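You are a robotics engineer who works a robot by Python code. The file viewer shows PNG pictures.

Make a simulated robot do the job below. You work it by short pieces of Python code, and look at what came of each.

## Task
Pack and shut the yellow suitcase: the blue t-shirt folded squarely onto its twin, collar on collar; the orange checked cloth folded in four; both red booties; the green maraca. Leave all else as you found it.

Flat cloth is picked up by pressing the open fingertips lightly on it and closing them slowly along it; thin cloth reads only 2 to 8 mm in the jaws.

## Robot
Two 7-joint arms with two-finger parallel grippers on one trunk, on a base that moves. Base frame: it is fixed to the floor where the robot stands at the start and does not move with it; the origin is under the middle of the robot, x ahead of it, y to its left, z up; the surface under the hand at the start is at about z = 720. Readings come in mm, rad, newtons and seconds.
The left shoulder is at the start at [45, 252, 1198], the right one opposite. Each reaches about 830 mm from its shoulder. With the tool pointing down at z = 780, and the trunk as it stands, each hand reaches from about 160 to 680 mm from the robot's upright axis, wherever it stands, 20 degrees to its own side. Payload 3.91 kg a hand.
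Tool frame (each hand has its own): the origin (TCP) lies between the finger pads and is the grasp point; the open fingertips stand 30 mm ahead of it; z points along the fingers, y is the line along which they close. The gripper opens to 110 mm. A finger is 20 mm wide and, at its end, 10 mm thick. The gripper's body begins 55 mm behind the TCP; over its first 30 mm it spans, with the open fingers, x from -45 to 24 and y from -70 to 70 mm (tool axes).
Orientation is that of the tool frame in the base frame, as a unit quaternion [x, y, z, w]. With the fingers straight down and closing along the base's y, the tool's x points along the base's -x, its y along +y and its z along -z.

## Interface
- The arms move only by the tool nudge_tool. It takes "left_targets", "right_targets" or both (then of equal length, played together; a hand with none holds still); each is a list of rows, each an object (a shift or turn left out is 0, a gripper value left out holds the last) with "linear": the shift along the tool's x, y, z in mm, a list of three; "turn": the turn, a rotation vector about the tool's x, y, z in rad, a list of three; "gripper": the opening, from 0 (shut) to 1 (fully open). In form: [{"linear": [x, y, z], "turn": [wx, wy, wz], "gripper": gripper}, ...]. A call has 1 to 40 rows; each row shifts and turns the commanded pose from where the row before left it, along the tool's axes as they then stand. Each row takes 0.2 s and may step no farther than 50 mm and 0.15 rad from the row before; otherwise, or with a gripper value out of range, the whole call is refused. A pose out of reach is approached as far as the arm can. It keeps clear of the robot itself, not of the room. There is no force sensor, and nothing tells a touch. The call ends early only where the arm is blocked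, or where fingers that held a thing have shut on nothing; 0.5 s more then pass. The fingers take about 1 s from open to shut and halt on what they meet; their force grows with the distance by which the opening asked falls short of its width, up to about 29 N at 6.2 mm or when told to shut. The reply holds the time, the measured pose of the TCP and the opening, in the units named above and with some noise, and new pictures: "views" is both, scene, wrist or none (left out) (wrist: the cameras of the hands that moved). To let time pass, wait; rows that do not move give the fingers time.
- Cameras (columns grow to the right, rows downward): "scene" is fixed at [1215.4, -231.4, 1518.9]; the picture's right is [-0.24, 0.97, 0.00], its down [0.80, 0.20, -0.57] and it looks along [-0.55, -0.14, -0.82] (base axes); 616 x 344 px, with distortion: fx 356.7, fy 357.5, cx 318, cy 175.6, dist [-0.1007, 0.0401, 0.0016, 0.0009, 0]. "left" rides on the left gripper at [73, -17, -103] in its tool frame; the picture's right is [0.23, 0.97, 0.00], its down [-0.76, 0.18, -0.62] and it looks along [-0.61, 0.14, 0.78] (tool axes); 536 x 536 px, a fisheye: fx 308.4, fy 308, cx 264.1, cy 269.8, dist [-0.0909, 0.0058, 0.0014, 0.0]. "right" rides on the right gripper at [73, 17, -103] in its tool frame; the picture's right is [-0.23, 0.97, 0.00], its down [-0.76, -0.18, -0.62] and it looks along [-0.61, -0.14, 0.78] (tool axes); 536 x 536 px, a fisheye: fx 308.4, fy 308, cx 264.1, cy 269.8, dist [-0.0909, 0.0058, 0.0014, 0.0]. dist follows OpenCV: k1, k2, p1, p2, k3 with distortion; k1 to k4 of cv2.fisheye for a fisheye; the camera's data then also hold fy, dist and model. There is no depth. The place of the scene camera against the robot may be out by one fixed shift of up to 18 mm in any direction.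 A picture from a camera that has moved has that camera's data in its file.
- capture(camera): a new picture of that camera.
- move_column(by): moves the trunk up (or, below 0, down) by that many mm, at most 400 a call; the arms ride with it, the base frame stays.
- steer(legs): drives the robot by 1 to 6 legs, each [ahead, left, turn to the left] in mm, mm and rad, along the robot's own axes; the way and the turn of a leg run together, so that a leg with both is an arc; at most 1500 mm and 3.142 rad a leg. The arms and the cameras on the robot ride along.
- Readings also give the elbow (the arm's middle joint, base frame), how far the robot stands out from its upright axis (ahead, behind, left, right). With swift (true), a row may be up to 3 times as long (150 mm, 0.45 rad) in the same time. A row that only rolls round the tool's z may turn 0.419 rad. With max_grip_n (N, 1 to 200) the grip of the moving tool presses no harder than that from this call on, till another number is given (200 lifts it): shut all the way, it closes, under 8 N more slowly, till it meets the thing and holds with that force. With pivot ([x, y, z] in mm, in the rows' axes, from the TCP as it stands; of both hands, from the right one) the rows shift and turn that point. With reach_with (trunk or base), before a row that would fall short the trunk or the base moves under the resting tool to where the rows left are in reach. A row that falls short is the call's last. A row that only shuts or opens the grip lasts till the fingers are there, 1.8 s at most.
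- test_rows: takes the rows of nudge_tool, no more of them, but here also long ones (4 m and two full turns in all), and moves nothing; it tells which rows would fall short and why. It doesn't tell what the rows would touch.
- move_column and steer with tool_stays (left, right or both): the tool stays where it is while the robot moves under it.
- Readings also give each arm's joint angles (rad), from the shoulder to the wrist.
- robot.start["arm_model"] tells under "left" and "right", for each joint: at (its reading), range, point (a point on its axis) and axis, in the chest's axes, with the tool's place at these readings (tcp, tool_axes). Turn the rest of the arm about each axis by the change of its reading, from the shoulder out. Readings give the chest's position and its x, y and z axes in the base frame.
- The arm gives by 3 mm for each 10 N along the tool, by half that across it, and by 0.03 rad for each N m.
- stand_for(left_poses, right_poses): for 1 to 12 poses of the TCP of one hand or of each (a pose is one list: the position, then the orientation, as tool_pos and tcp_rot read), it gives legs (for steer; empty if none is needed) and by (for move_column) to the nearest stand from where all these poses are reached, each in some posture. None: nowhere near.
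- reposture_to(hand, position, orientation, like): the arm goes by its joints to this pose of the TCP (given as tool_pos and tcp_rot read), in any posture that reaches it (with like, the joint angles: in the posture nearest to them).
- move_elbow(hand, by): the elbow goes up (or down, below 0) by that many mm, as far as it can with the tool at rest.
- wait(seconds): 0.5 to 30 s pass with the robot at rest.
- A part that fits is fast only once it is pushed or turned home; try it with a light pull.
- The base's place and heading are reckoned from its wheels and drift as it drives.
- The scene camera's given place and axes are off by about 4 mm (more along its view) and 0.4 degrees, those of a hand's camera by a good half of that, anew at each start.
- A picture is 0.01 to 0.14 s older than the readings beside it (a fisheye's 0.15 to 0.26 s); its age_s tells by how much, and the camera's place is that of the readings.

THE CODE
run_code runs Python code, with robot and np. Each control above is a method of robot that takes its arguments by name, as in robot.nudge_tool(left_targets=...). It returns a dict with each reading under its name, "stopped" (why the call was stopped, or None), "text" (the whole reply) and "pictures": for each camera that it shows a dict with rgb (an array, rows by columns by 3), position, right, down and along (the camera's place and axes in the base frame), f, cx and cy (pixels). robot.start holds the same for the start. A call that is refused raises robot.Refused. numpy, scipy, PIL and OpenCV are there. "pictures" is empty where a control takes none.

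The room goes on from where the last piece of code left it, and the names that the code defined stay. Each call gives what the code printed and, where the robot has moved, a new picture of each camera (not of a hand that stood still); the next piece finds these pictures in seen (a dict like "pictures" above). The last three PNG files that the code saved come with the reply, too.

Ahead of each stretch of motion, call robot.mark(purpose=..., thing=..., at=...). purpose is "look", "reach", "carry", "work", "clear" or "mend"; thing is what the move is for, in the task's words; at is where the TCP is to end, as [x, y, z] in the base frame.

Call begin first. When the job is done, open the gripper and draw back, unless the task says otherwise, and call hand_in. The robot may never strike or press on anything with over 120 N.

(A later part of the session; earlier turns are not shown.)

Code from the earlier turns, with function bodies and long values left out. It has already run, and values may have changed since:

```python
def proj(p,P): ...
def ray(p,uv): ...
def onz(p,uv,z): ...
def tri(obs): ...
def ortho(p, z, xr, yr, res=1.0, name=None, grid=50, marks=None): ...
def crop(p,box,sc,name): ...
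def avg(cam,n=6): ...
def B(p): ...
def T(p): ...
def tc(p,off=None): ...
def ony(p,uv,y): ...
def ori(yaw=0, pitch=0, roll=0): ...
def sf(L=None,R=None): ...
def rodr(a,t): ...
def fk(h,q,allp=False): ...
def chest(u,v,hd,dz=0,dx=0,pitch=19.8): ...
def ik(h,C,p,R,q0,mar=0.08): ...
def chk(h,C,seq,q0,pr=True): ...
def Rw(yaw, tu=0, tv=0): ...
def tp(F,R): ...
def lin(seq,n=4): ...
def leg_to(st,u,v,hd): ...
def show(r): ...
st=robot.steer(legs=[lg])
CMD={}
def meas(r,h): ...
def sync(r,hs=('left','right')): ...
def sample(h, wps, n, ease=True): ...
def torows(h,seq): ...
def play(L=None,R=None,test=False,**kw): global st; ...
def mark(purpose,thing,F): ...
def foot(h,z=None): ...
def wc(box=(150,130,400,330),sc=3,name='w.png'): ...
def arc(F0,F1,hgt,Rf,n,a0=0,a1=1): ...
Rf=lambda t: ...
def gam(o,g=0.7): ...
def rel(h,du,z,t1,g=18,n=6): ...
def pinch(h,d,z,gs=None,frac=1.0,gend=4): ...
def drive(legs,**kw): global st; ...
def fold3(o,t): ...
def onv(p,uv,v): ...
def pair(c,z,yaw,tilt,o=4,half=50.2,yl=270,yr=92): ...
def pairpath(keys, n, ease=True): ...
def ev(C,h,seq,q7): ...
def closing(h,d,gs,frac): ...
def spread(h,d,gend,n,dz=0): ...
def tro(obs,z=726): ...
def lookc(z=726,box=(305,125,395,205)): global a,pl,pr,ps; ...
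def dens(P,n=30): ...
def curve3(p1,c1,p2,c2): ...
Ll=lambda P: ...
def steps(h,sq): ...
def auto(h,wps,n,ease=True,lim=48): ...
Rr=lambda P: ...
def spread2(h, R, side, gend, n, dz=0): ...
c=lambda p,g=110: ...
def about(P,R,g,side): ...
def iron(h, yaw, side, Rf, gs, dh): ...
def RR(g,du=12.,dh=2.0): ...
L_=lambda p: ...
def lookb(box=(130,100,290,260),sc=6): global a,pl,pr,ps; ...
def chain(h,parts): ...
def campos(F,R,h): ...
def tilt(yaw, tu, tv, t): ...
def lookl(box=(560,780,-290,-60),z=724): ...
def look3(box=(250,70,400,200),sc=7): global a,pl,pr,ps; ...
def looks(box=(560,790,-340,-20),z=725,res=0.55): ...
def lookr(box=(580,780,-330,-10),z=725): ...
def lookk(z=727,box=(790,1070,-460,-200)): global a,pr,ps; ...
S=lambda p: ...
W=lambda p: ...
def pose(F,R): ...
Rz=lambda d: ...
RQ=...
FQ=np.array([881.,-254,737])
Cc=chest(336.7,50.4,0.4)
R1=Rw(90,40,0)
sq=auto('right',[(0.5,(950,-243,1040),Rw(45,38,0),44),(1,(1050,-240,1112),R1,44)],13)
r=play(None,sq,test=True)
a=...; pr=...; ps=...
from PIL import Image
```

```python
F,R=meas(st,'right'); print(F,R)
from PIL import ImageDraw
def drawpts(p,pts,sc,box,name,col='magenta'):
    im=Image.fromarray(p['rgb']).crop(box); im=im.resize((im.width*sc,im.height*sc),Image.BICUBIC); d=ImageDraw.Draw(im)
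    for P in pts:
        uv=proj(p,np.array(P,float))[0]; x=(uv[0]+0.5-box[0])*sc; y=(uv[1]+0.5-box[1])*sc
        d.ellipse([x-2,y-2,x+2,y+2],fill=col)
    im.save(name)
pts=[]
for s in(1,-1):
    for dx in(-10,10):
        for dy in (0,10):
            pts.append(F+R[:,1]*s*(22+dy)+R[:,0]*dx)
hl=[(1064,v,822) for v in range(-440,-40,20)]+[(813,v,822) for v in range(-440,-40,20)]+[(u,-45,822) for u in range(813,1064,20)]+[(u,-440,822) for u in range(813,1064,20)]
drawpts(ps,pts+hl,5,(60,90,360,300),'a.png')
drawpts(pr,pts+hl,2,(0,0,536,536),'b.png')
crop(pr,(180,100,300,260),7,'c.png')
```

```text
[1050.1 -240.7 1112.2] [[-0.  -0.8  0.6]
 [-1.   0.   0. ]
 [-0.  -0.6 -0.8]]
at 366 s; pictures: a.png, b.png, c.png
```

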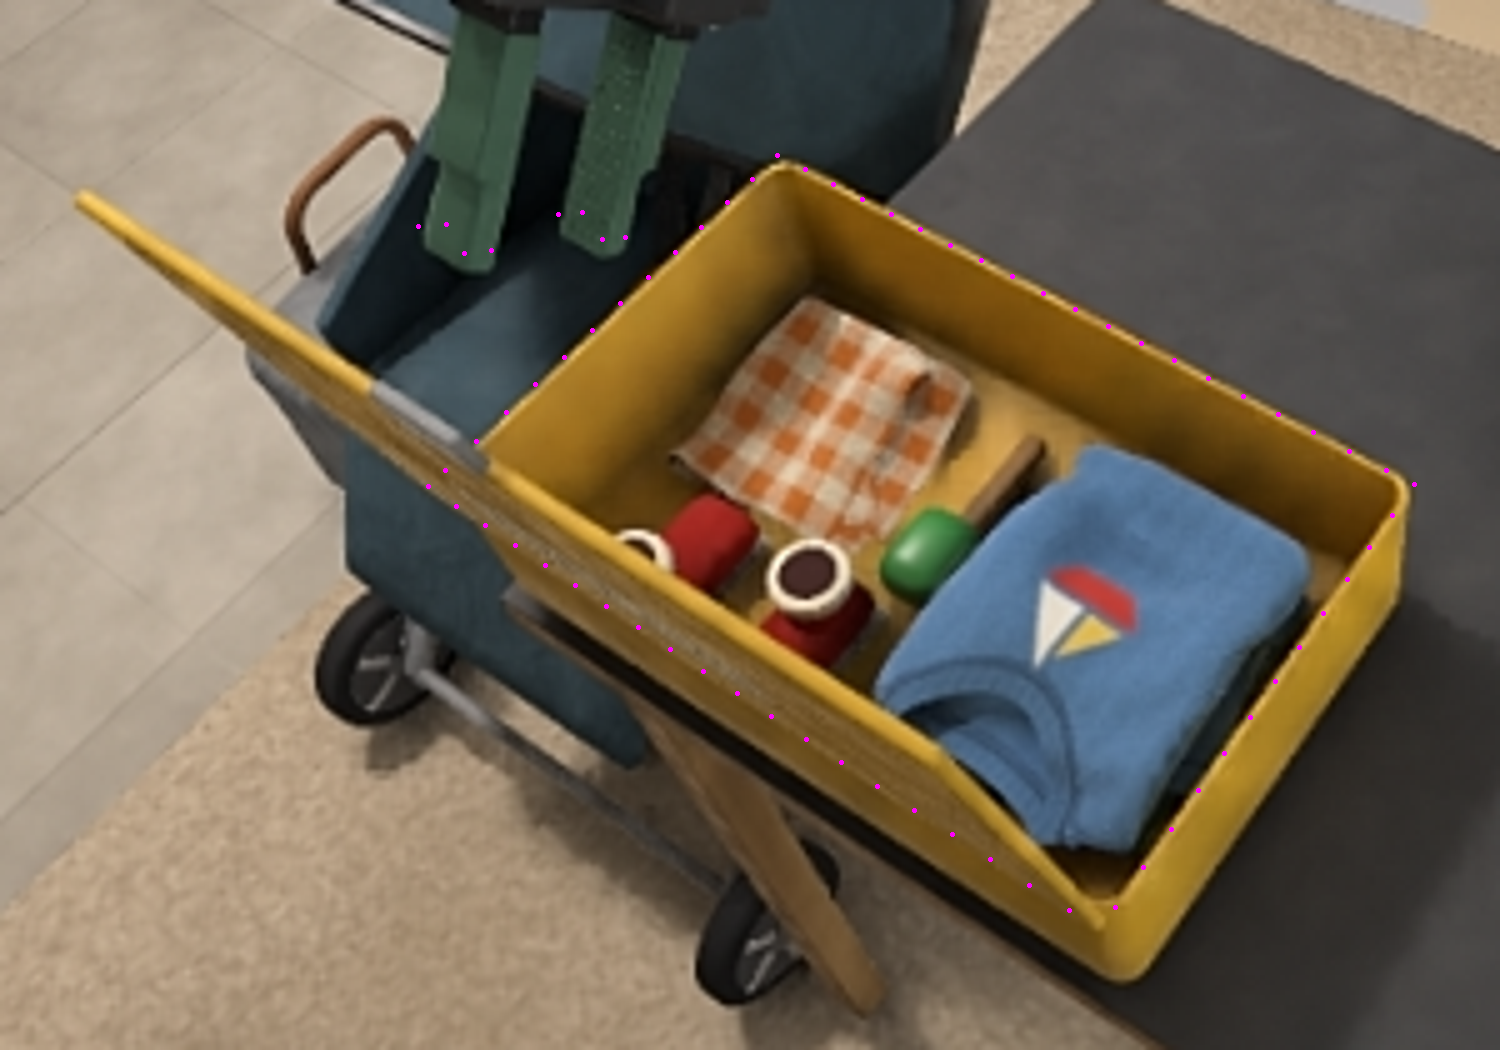

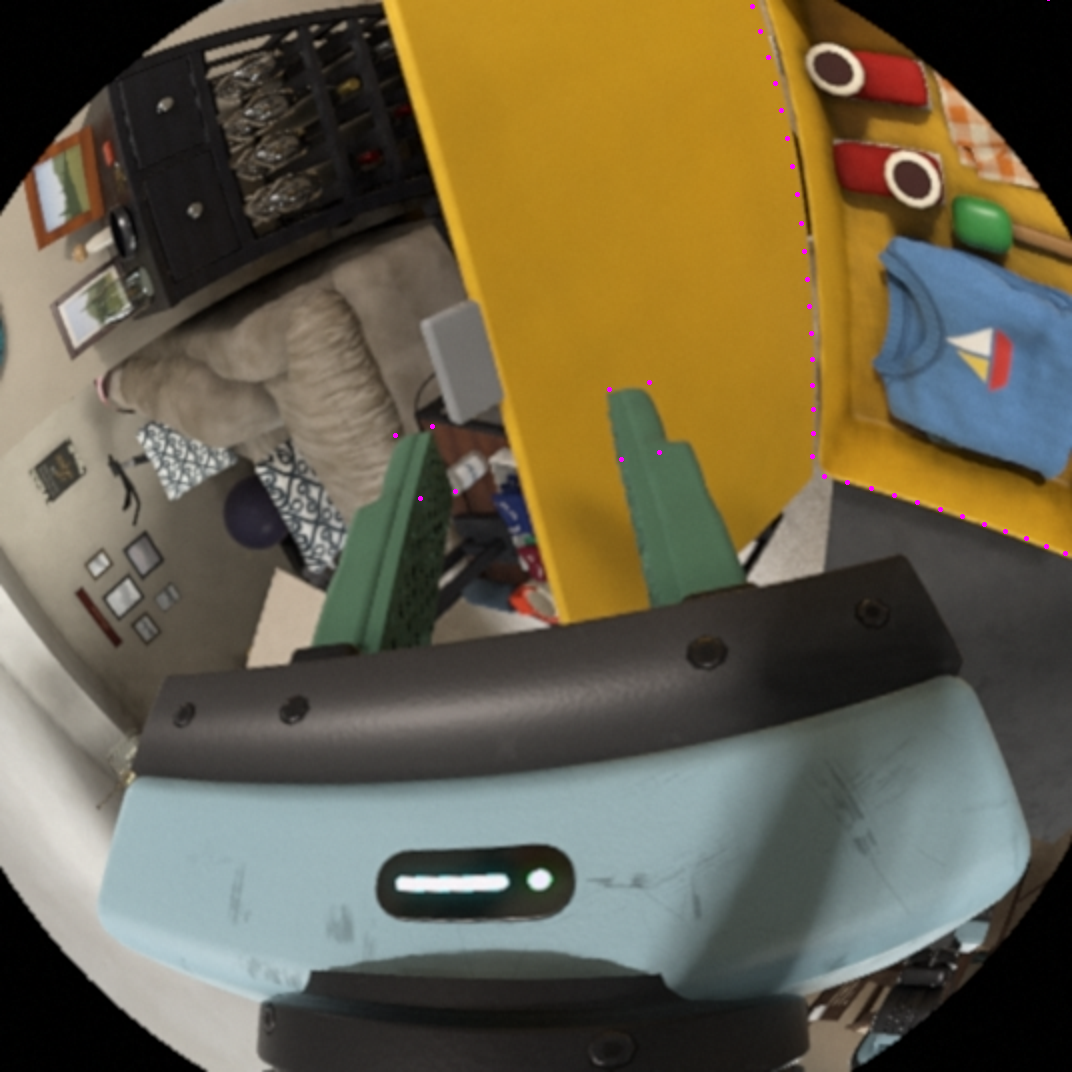

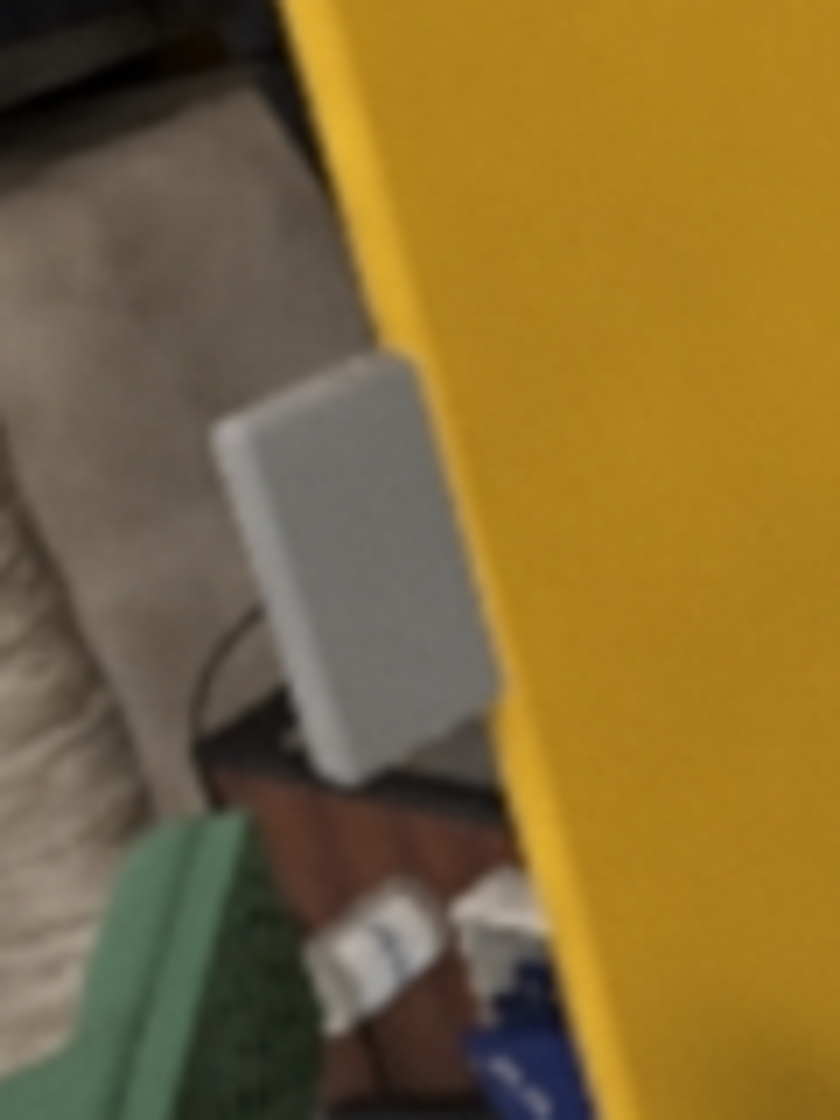

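```python
for d in ((0,0),(-1,-3.2)):
    d=np.array(d)
    print(tri([(pr,(212.1,161.2)),(ps,np.array((135.1,167.1))+d)]))
    print(tri([(pr,(228.4,210.6)),(ps,np.array((150.5,176.9))+d)]))
    print(tri([(pr,(250.9,198.1)),(ps,np.array((157,182.5))+d)]))
for v in(-262,): print(onv(pr,(212.1,161.2),v),onv(pr,(237.4,150.6),v))
for v in(-217,): print(onv(pr,(228.4,210.6),v),onv(pr,(250.9,198.1),v))
for uv in((384,10),(397,70),(405,120),(408,170),(409,220)): print(uv,onz(pr,uv,822))
print(pr['position'],ps['position'])
crop(ps,(110,140,190,200),14,'a.png')
```

```text
(array([1109.4, -260.4, 1086.3]), [array([2. , 0.9]), array([-1. , -0.2])])
(array([1108.9, -223. , 1087.6]), [array([0.5, 0.3]), array([-0.3, -0. ])])
(array([1105.3, -222.9, 1067.8]), [array([0.3, 0.2]), array([-0.2, -0. ])])
(array([1106.5, -262.3, 1089.5]), [array([0.5, 0.2]), array([-0.3, -0.1])])
(array([1106. , -225.5, 1090.5]), [array([-0.6, -0.3]), array([0.3, 0. ])])
(array([1102.4, -225.4, 1071. ]), [array([-0.6, -0.3]), array([ 0.3, -0. ])])
[1108.4 -262.  1088.4] [1102.7 -262.  1070. ]
[1120.  -217.  1079.9] [1115.7 -217.  1058.9]
(384, 10) [1056.3 -388.   822. ]
(397, 70) [1059.2 -298.3  822. ]
(405, 120) [1058.7 -228.   822. ]
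(408, 170) [1059.9 -155.2  822. ]
(409, 220) [1059.   -74.8  822. ]
[ 951.1 -314.2 1202.9] [1225.4  148.4 1518.9]
at 366 s; pictures: a.png
```

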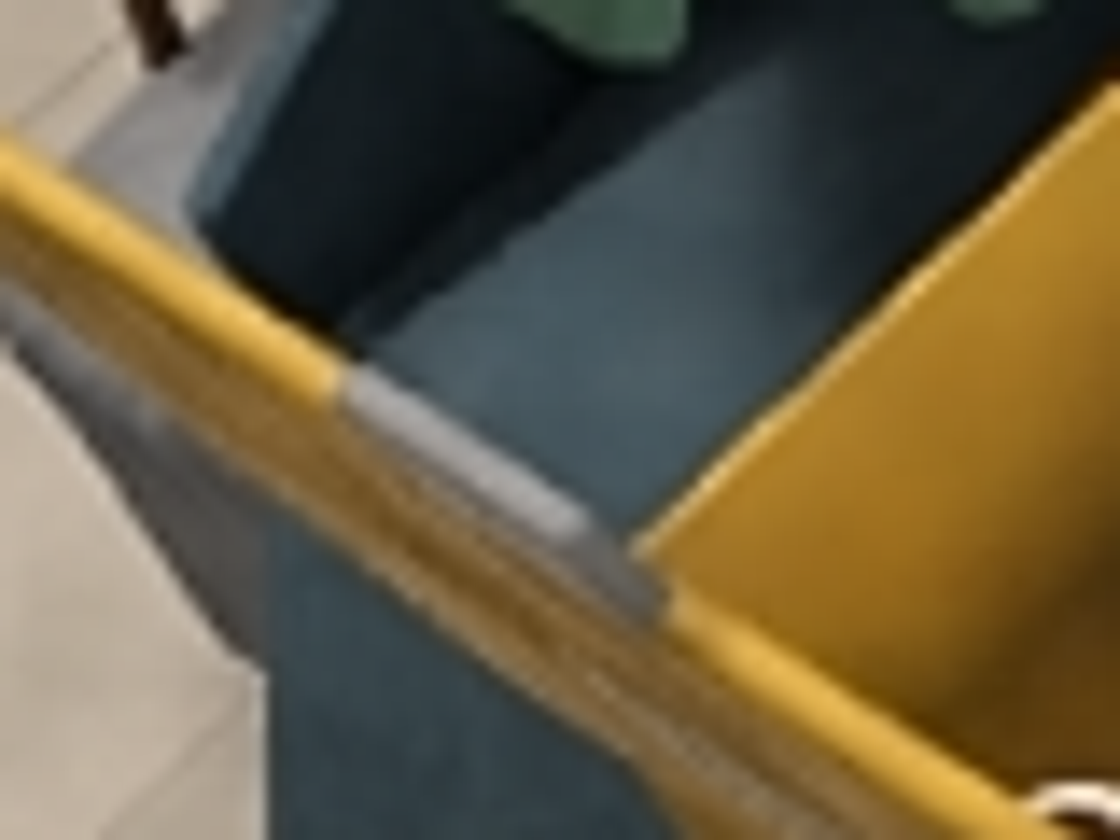

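```python
H=np.array([1060.,-243.,822.]); RL=272.
def er(th): t=np.radians(th); return np.array([-np.cos(t),0,np.sin(t)])
def lidpose(th,d,slack,tu=None,g=None,bias=0.):
    if tu is None: tu=np.interp(th,[0,16,45,62,100],[58,55,45,38,38])
    R=Rw(90,tu,0); al=np.radians(th-90+tu)
    need=d*abs(np.tan(al))+5/np.cos(al)
    if g is None: g=need+slack
    yt=-d*np.tan(al)/2+bias      # plate centred in the jaws
    P=H+RL*er(th)
    return P-yt*R[:,1]+d*R[:,2],R,g
for th in(100,90,75,60,45,30,15,5,0):
    F,R,g=lidpose(th,np.interp(th,[0,15,40,100],[13,18,22,21]),7); print(th,F,round(g,1))
F0,R0,g0=lidpose(100,21,0,g=44)
app=auto('right',[(0.5,F0-36*R0[:,2]-3*R0[:,1],R0,44),(1,F0,R0,44)],8)
arc=[]
for th in np.linspace(100,0,26)[1:]:
    arc.append(lidpose(th,np.interp(th,[0,15,40,100],[13,18,22,21]),7))
r=play(None,app+arc,test=True)
print([np.round(x[0]) for x in app])
```

```text
100 [1111.  -243.  1066.1] 37.8
90 [1066.5 -243.  1072.2] 29.9
75 [ 999.2 -243.  1065.1] 21.5
60 [ 936.3 -243.  1039.6] 15.4
45 [ 883.2 -243.   998.8] 12.0
30 [ 841.2 -243.   946.3] 15.6
15 [ 813.9 -243.   884.8] 18.8
5 [ 803.5 -243.   841. ] 20.4
0 [ 801.2 -243.   818.6] 21.0
right 33 rows; max step 18.8 mm 0.029 rad
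every row is in reach
[array([1058., -241., 1110.]), array([1069., -242., 1107.]), array([1081., -243., 1103.]), array([1091., -243., 1096.]), array([1099., -243., 1089.]), array([1105., -243., 1080.]), array([1109., -243., 1072.]), array([1111., -243., 1066.])]
at 366 s; pictures: scene
```

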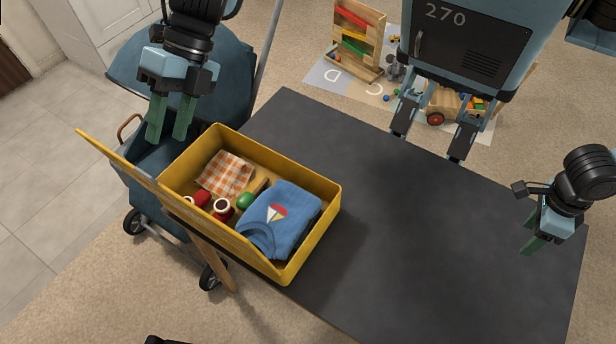

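```python
mark('reach','suitcase lid',F0)
r=play(None,app)
pr1=tc(avg('right',3)); ps1=tc(avg('scene',4),(3,-3,0))
crop(pr1,(130,120,400,340),4,'a.png'); crop(ps1,(60,80,260,240),6,'b.png')
```

```text
stopped: None t 367.9
left tip [739.7 355.1 858.8] open 60.6 z [ 0.09 -0.   -1.  ] q [ 1.96  1.1  -2.02  2.13 -1.86  1.17 -0.4 ] elb [ 554.  589. 1191.]
right tip [1110.8 -243.4 1065.8] open 43.2 z [ 0.62  0.01 -0.79] q [ 1.87  0.53 -1.31  0.97  1.13 -1.14 -1.11] elb [ 687. -343. 1192.]
base [336.7  50.4] 0.4 chest [ 363.6   51.  1204.5] [800.0, 280.0, 610.0, 470.0]
   right meas-cmd [-0.2 -0.4 -0.3] deg [0.3 0.  0.2]
at 368 s; pictures: scene, right, a.png, b.png
```

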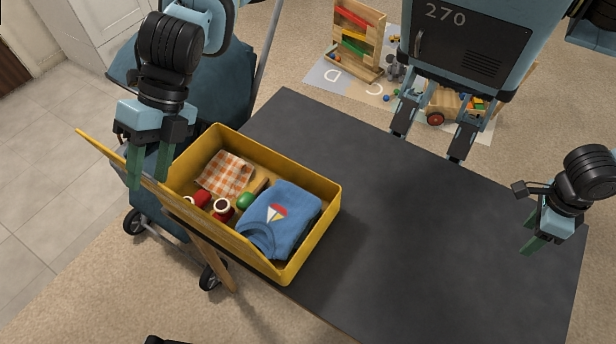

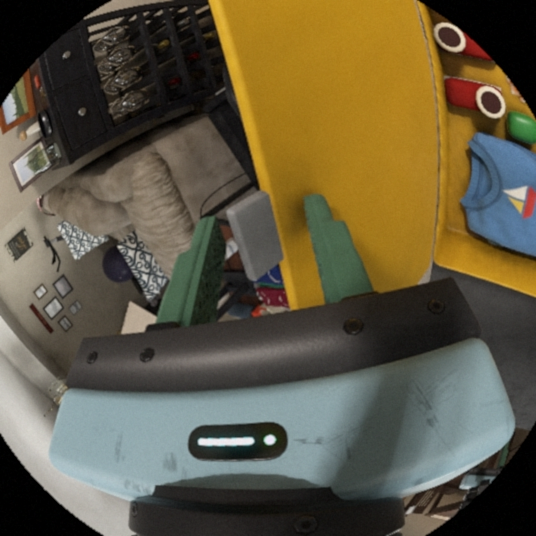

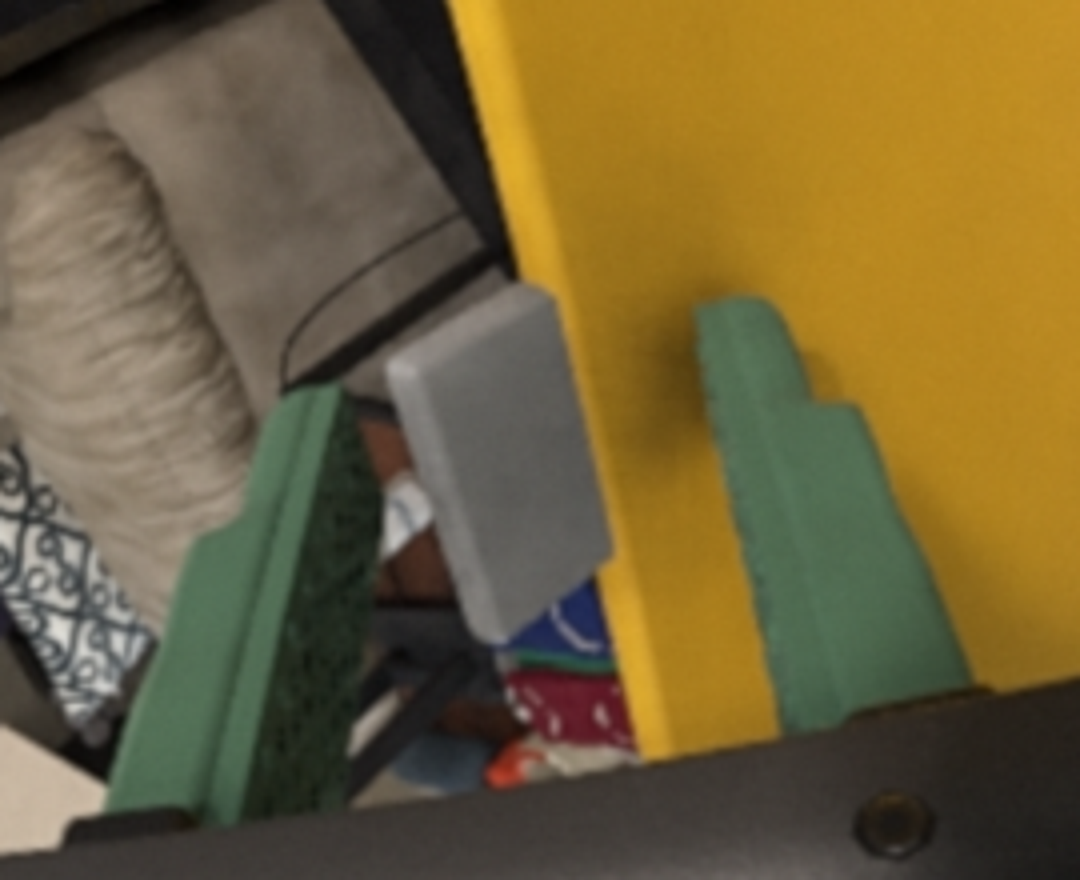

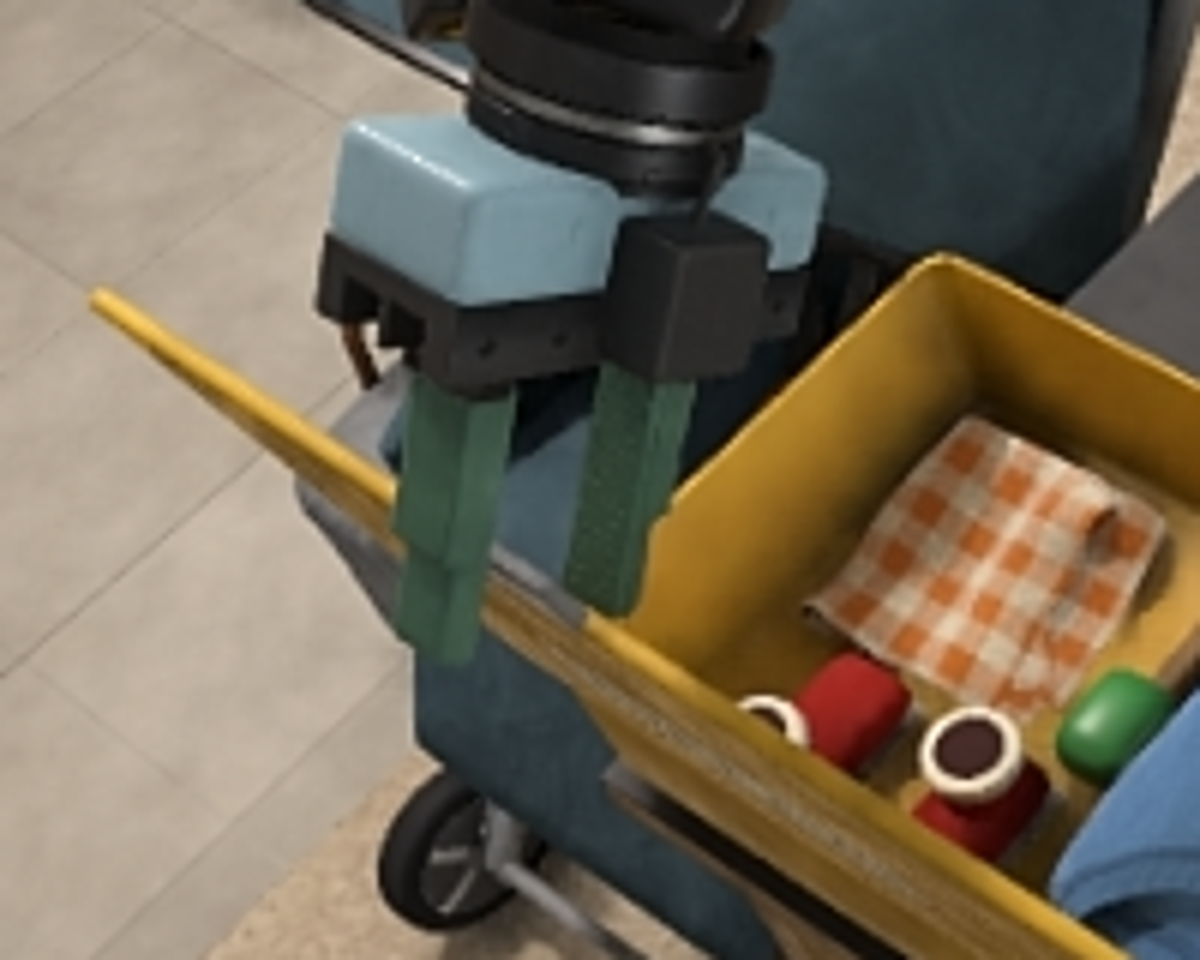

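```python
F,R=meas(st,'right')
def px(x,y,box,sc): return (x/sc+box[0]-0.5,y/sc+box[1]-0.5)
b1=(130,120)
for uv0,uv1 in(((212.1,161.2),px(402,372,b1,4)),((228.4,210.6),px(490,638,b1,4)),((237.4,150.6),px(540,292,b1,4)),((250.9,198.1),px(610,555,b1,4))):
    X,e=tri([(pr,uv0),(pr1,uv1)]); print(X,e,'tool',R.T@(X-F),'r',np.hypot(*(X-H)[[0,2]]))
```

```text
[1103.1 -263.8 1091.3] [array([ 1.1, -0.6]), array([-1.7,  1. ])] tool [ 20.2  -9.6 -24.9] r 272.726209741009
[1106.6 -224.6 1088.8] [array([ 1. , -0.5]), array([-1.4,  0.7])] tool [-19.  -10.8 -20.5] r 270.7967719423194
[1100.5 -262.9 1071.4] [array([ 0.5, -0.4]), array([-0.8,  0.7])] tool [ 19.4   4.7 -10.8] r 252.65001662729762
[1100.5 -226.  1071.3] [array([ 0.8, -0.6]), array([-1.2,  0.8])] tool [-17.5   4.8 -10.6] r 252.57850382697558
at 368 s; pictures: none, as the robot has not moved
```

```python
def lp(th):
    d=np.interp(th,[0,12,40,100],[13,17,22,21])
    F,R,g=lidpose(th,d,8); 
    return lidpose(th,d,8,g=max(g,21))
n=22
s=np.linspace(0,1,n+1)[1:]
w=np.clip(np.minimum(s/0.18,(1.03-s)/0.22),0.15,1); c=np.cumsum(w)/w.sum()
ths=100-90*c
arc=[lp(t) for t in ths]
print(np.round(ths,1)); print([round(x[2],1) for x in arc])
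mark('work','suitcase lid',lp(0)[0])
r=play(None,arc)
pr2=tc(avg('right',3)); ps2=tc(avg('scene',4),(3,-3,0))
crop(pr2,(130,120,400,340),4,'a.png'); crop(ps2,(140,60,380,300),5,'b.png')
```

```text
[98.8 96.3 92.5 87.6 82.7 77.8 72.8 67.9 63.  58.1 53.1 48.2 43.3 38.4
 33.4 28.5 23.6 18.9 15.1 12.4 10.7 10. ]
[np.float64(37.6), np.float64(35.5), np.float64(32.6), np.float64(29.3), np.float64(26.4), np.float64(23.9), np.float64(21.5), 21, 21, 21, 21, 21, 21, 21, 21, 21, 21, 21, 21, 21, 21, 21]
stopped: None t 372.8
left tip [739.7 355.1 858.8] open 60.6 z [ 0.09 -0.   -1.  ] q [ 1.96  1.1  -2.02  2.13 -1.86  1.17 -0.4 ] elb [ 554.  589. 1192.]
right tip [ 807.7 -243.4  863.2] open 21.2 z [ 0.83  0.   -0.56] q [ 1.19  1.2  -1.57  2.28 -0.14 -1.08  0.07] elb [ 496. -500. 1100.]
base [336.7  50.4] 0.4 chest [ 363.4   51.  1204.7] [480.0, 280.0, 610.0, 620.0]
   right meas-cmd [-0.  -0.4  0. ] deg [ 0.1  0.3 -0.1]
at 373 s; pictures: scene, right, a.png, b.png
```

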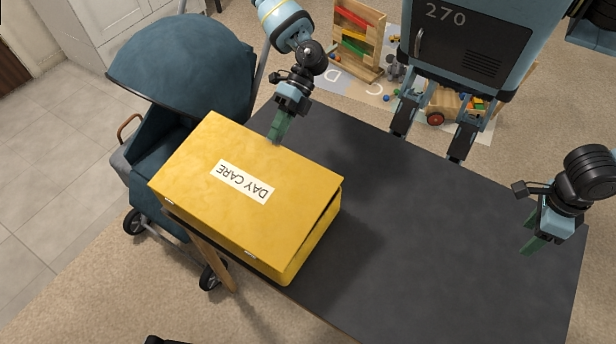

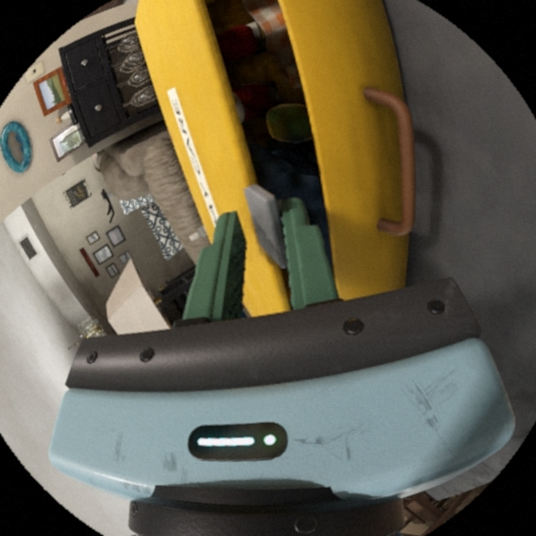

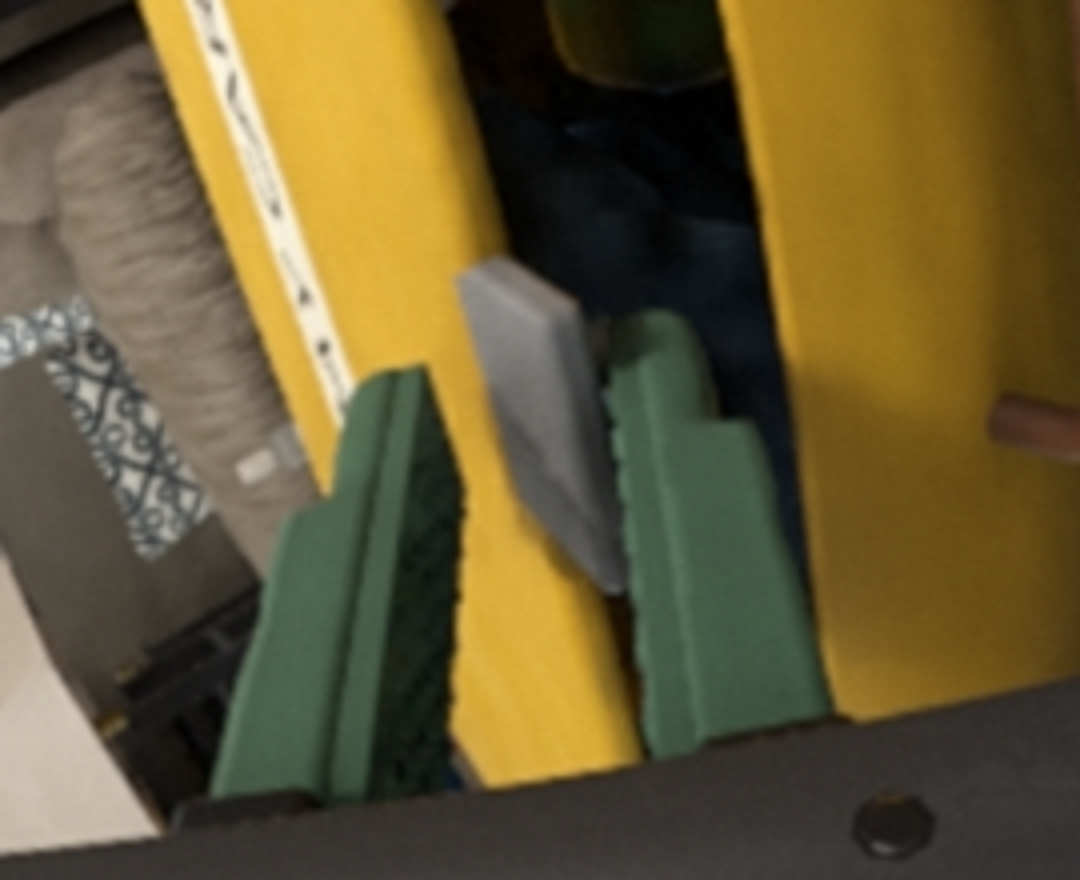

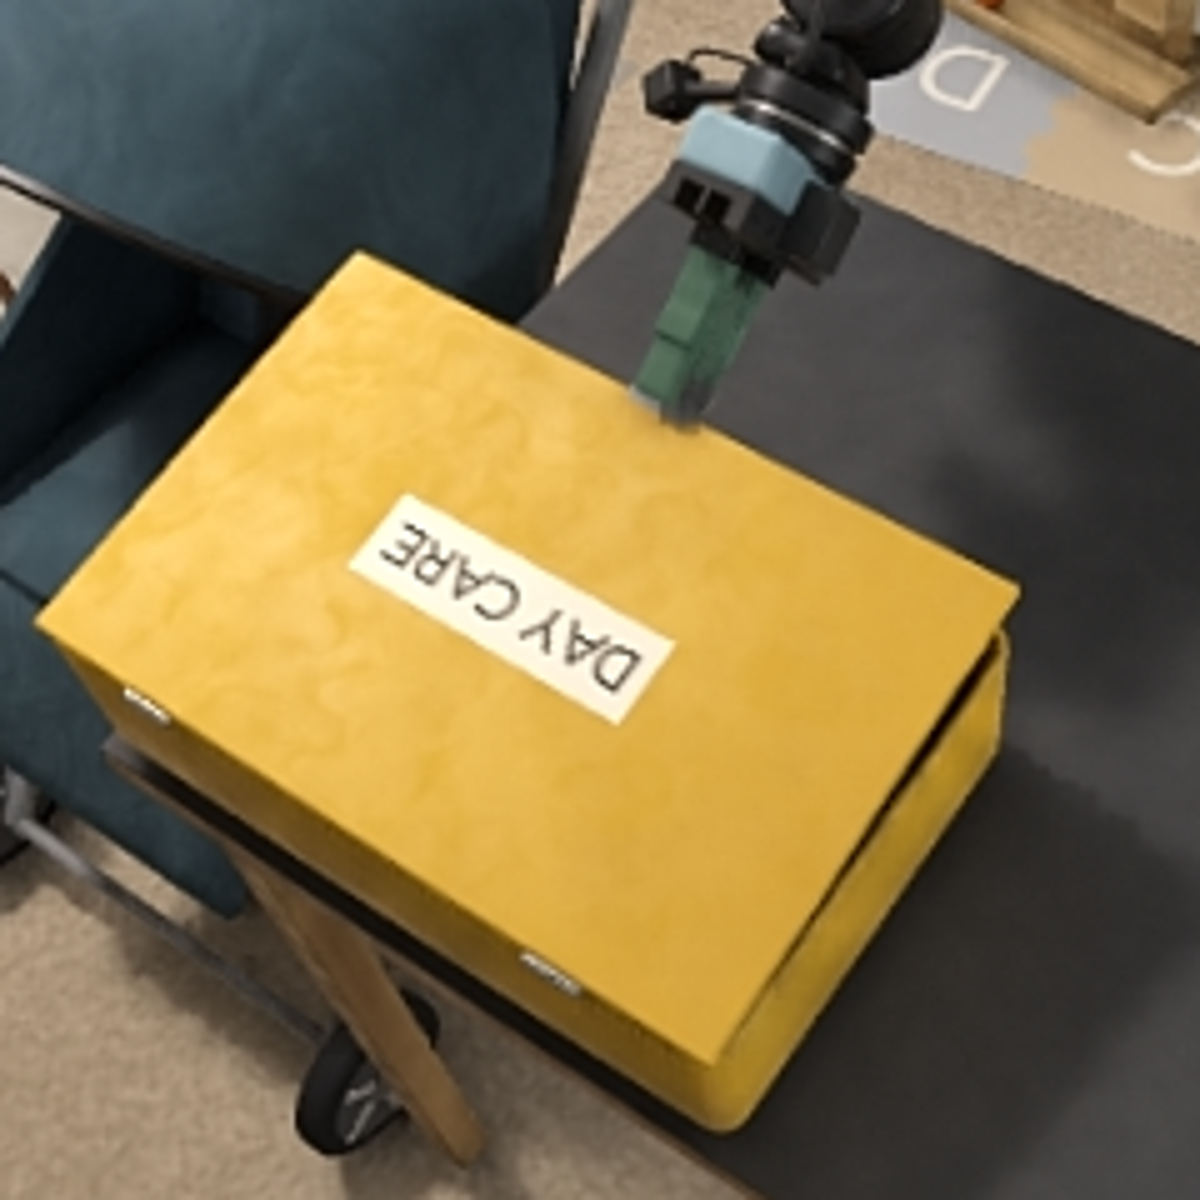

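```python
F,R=meas(st,'right')
for nm,uv,v in(('tip-v',px(563,312,b1,4),-263),('tip+v',px(612,585,b1,4),-225),('base-v',px(485,268,b1,4),-263)):
    X=onv(pr2,uv,v); print(nm,X,'tool',R.T@(X-F),'r',np.hypot(*(X-H)[[0,2]]),np.degrees(np.arctan2((X-H)[2],-(X-H)[0])))
for xy in((722,10),(760,220),(795,400),(815,580),(830,700)):
    print([onz(pr2,px(*xy,b1,4),z) for z in(819,822,825)])
print(F+R[:,1]*10.5)
Fe,Re,ge=lidpose(0,11,8,g=21); print(Fe,Fe+Re[:,1]*10.5,Fe-Re[:,1]*10.5)
```

```text
tip-v [ 789.  -263.   866.4] tool [ 19.6   7.8 -17.3] r 274.5859685614889 9.301766313482345
tip+v [ 792.2 -225.   867.2] tool [-18.4   5.4 -15.1] r 271.62273391643885 9.574135034685373
base-v [ 808.  -263.   864.4] tool [19.6 -1.2 -0.4] r 255.49400519926556 9.546535196590236
[array([ 811.2, -282.6,  819. ]), array([ 807.6, -283.6,  822. ]), array([ 804. , -284.6,  825. ])]
[array([ 811.8, -250.6,  819. ]), array([ 808.2, -252.5,  822. ]), array([ 804.6, -254.4,  825. ])]
[array([ 810.3, -220.9,  819. ]), array([ 806.8, -223.6,  822. ]), array([ 803.3, -226.4,  825. ])]
[array([ 811.2, -185.1,  819. ]), array([ 807.6, -188.9,  822. ]), array([ 804. , -192.7,  825. ])]
[array([ 810.6, -156.9,  819. ]), array([ 807. , -161.5,  822. ]), array([ 803.5, -166.1,  825. ])]
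[ 801.8 -243.4  854.5]
[ 799.1 -243.   819.1] [ 793.6 -243.   810.2] [ 804.7 -243.   828. ]
at 373 s; pictures: none, as the robot has not moved
```

```python
R1=Rw(90,57.5,0); R2=Rw(90,58,0)
def low(P,R,g): return np.array(P,float)-R[:,1]*g/2
wps=[(0.5,low((797.5,-243,829),R1,24),R1,24),(1,low((795,-243,807.5),R2,30),R2,30)]
sq=auto('right',wps,8)
print([(np.round(x[0]+x[1][:,1]*x[2]/2,1)[[0,2]].tolist(),round(x[2],1)) for x in sq])
r=play(None,sq)
pr3=tc(avg('right',4)); ps3=tc(avg('scene',5),(3,-3,0))
crop(pr3,(130,0,430,340),3,'a.png'); crop(ps3,(140,60,380,300),5,'b.png')
```

```text
[([800.9, 849.9], np.float64(21.5)), ([799.7, 843.7], np.float64(22.2)), ([798.5, 836.4], np.float64(23.1)), ([797.5, 829.0], np.float64(24.0)), ([796.6, 821.7], np.float64(25.9)), ([795.8, 815.4], np.float64(27.6)), ([795.3, 810.7], np.float64(29.0)), ([795.0, 807.5], np.float64(30.0))]
stopped: None t 374.8
left tip [739.7 355.1 858.8] open 60.6 z [ 0.09 -0.   -1.  ] q [ 1.96  1.1  -2.02  2.13 -1.86  1.17 -0.4 ] elb [ 553.  590. 1191.]
right tip [ 802.8 -242.9  819.6] open 30.2 z [ 0.85  0.   -0.53] q [ 1.12  1.15 -1.62  2.17 -0.33 -1.06  0.2 ] elb [ 500. -491. 1079.]
base [336.7  50.4] 0.4 chest [ 363.6   50.9 1204.3] [480.0, 280.0, 610.0, 610.0]
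   right meas-cmd [-0.2  0.1 -0.6] deg [ 0.4  0.  -0.1]
at 375 s; pictures: scene, right, a.png, b.png
```

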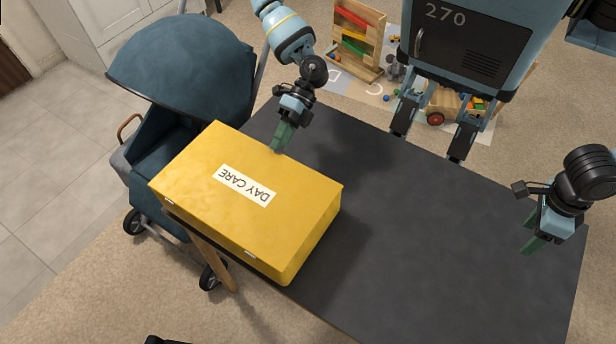

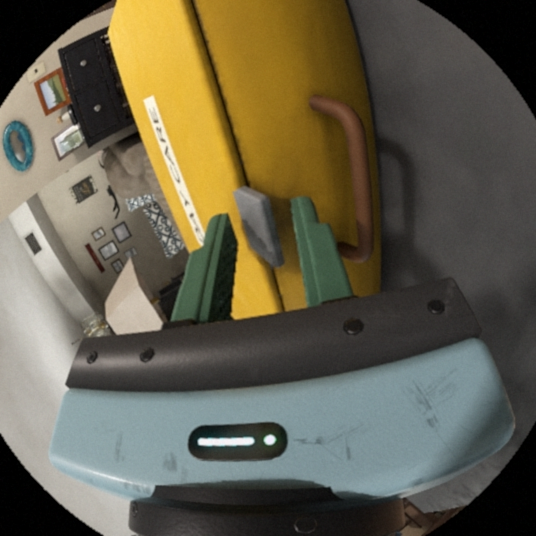

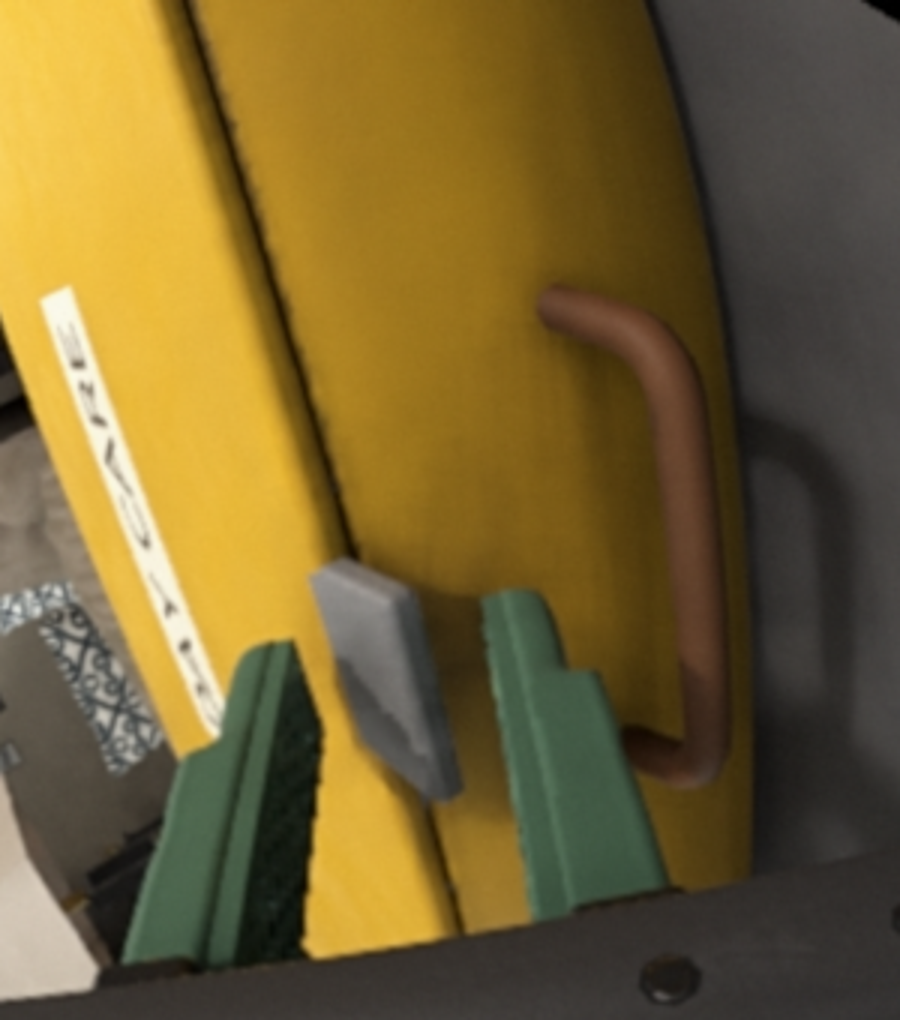

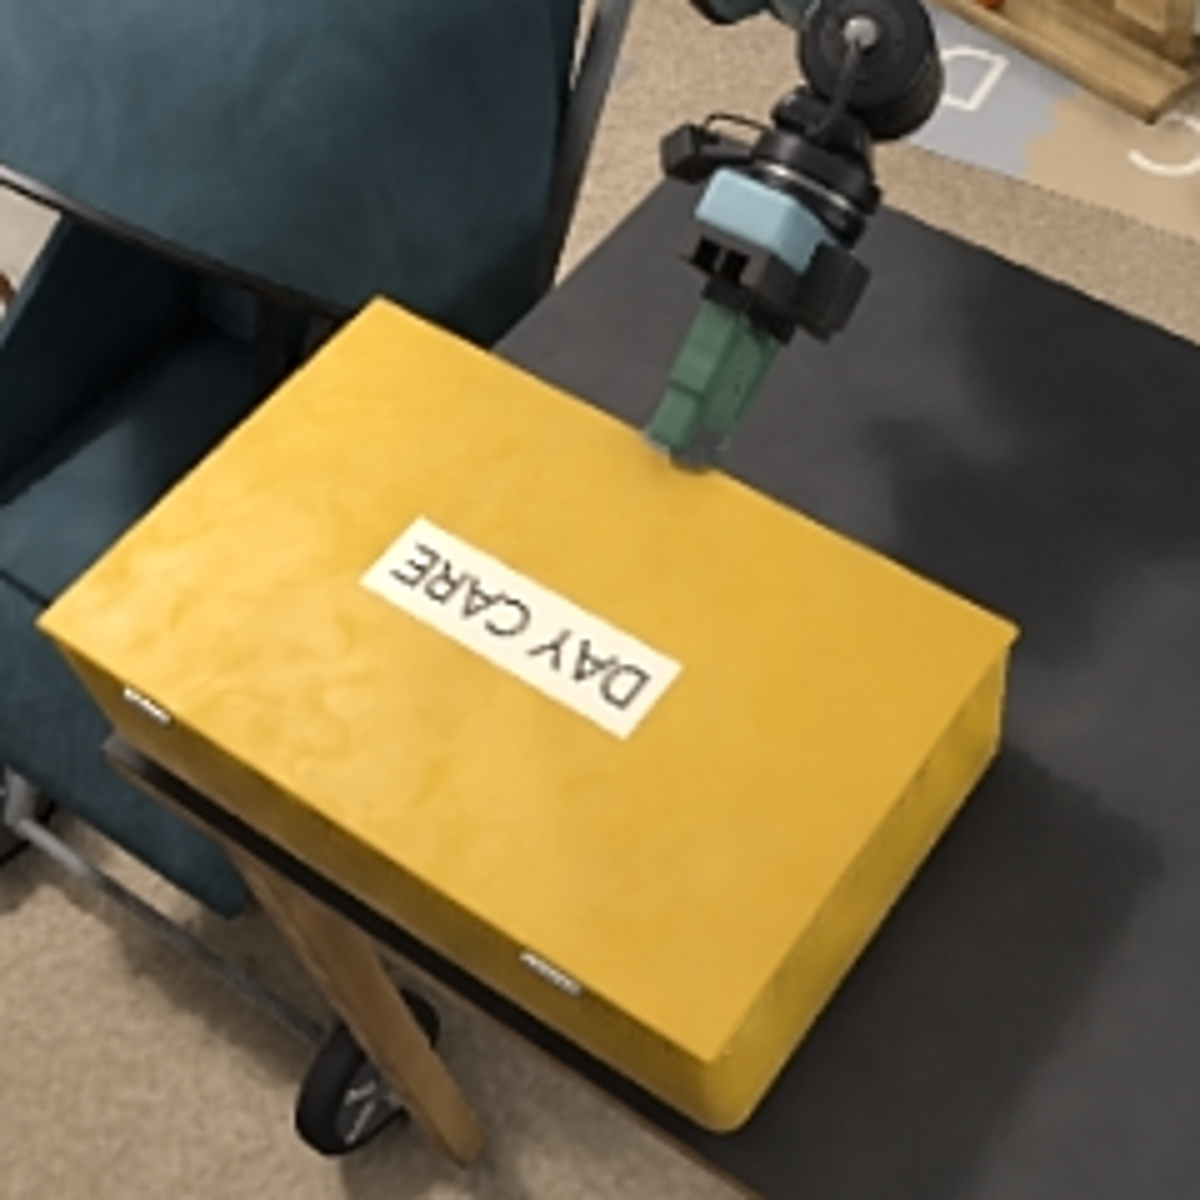

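```python
F,R=meas(st,'right')
for nm,xy,v in(('tab tip',(403,603),-263),('tab base',(333,568),-263)):
    X=onv(pr3,px(*xy,(130,0),3),v); print(nm,X,np.degrees(np.arctan2((X-H)[2],-(X-H)[0])))
Fc=CMD['right'][0]
R3=Rw(90,45,0); Fend=np.array([715.,-262.,885.])
wps=[(0.35,Fc+[-42,0,6],R2,42),(1,Fend,R3,90)]
sq=auto('right',wps,9)
print([(np.round(x[0]).tolist(),round(x[2])) for x in sq])
r=play(None,sq,test=True)
if 'every row' in r['text']:
    mark('clear','suitcase lid',Fend)
    r=play(None,sq)
    pr4=tc(avg('right',4)); ps4=tc(avg('scene',6),(3,-3,0)); pl4=tc(avg('left',4))
    crop(pr4,(0,0,536,400),2,'a.png'); crop(ps4,(0,0,616,344),3,'b.png'); crop(pl4,(0,0,536,536),2,'c.png')
```

```text
tab tip [ 783.6 -263.   825.9] 0.810401836011603
tab base [ 805.  -263.   825.6] 0.8047376444706377
[([793.0, -243.0, 821.0], 32), ([781.0, -243.0, 822.0], 36), ([767.0, -243.0, 825.0], 40), ([754.0, -243.0, 829.0], 48), ([742.0, -246.0, 838.0], 58), ([731.0, -250.0, 850.0], 68), ([723.0, -254.0, 863.0], 77), ([718.0, -259.0, 876.0], 85), ([715.0, -262.0, 885.0], 90)]
right 9 rows; max step 16.8 mm 0.050 rad
right hand would fall short: row 8, 9 (row 8: joint 4 at its end (1 is at the shoulder); short by 7.0 mm and 0.017 rad; the last pose is in reach with the trunk moved by 50.0 mm; with reach_with the robot looks for a place from which the rows are in reach)
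at 375 s; pictures: scene
```

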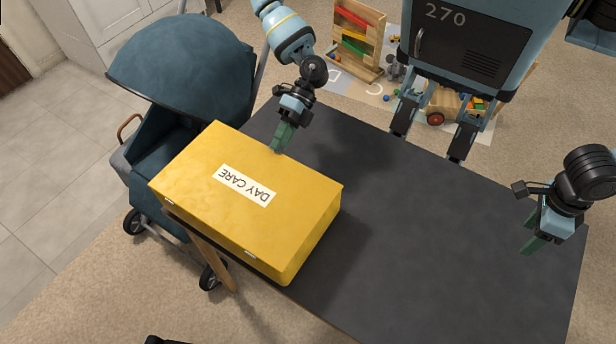

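```python
R3=Rw(90,20,0); Fend=np.array([700.,-243.,870.])
wps=[(0.3,Fc+[-42,0,6],Rw(90,54,0),42),(1,Fend,R3,90)]
sq=auto('right',wps,10)
print([(np.round(x[0]).tolist(),np.round(x[0]-x[1][:,1]*(x[2]/2+10)).tolist(),round(x[2])) for x in sq])
r=play(None,sq,test=True)
if 'every row' in r['text']:
    mark('clear','suitcase lid',Fend)
    r=play(None,sq)
    pr4=tc(avg('right',4)); ps4=tc(avg('scene',6),(3,-3,0)); pl4=tc(avg('left',4))
    crop(pr4,(0,0,536,400),2,'a.png'); crop(ps4,(0,0,616,344),3,'b.png'); crop(pl4,(0,0,536,536),2,'c.png')
```

```text
[([793.0, -243.0, 821.0], [808.0, -243.0, 843.0], 32), ([781.0, -243.0, 822.0], [796.0, -243.0, 846.0], 36), ([766.0, -243.0, 825.0], [784.0, -243.0, 849.0], 40), ([753.0, -243.0, 829.0], [774.0, -243.0, 854.0], 47), ([740.0, -243.0, 834.0], [767.0, -243.0, 860.0], 56), ([727.0, -243.0, 841.0], [760.0, -243.0, 867.0], 64), ([717.0, -243.0, 849.0], [756.0, -243.0, 874.0], 73), ([709.0, -243.0, 857.0], [753.0, -243.0, 880.0], 80), ([703.0, -243.0, 864.0], [752.0, -243.0, 885.0], 86), ([700.0, -243.0, 870.0], [752.0, -243.0, 889.0], 90)]
right 10 rows; max step 14.1 mm 0.108 rad
every row is in reach
stopped: None t 377.2
left tip [739.6 355.1 858.8] open 60.6 z [ 0.09 -0.   -1.  ] q [ 1.96  1.1  -2.02  2.13 -1.86  1.17 -0.4 ] elb [ 553.  590. 1191.]
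right tip [ 700.4 -243.6  869.3] open 90.2 z [ 0.35  0.   -0.94] q [ 1.43  1.31 -1.55  2.46  0.8  -1.27 -0.29] elb [ 489. -514. 1143.]
base [336.7  50.4] 0.4 chest [ 363.6   50.9 1204. ] [460.0, 280.0, 610.0, 630.0]
   right meas-cmd [ 0.4 -0.6 -0.7] deg [ 0.2 -0.2 -0.1]
at 377 s; pictures: scene, right, a.png, b.png, c.png
```

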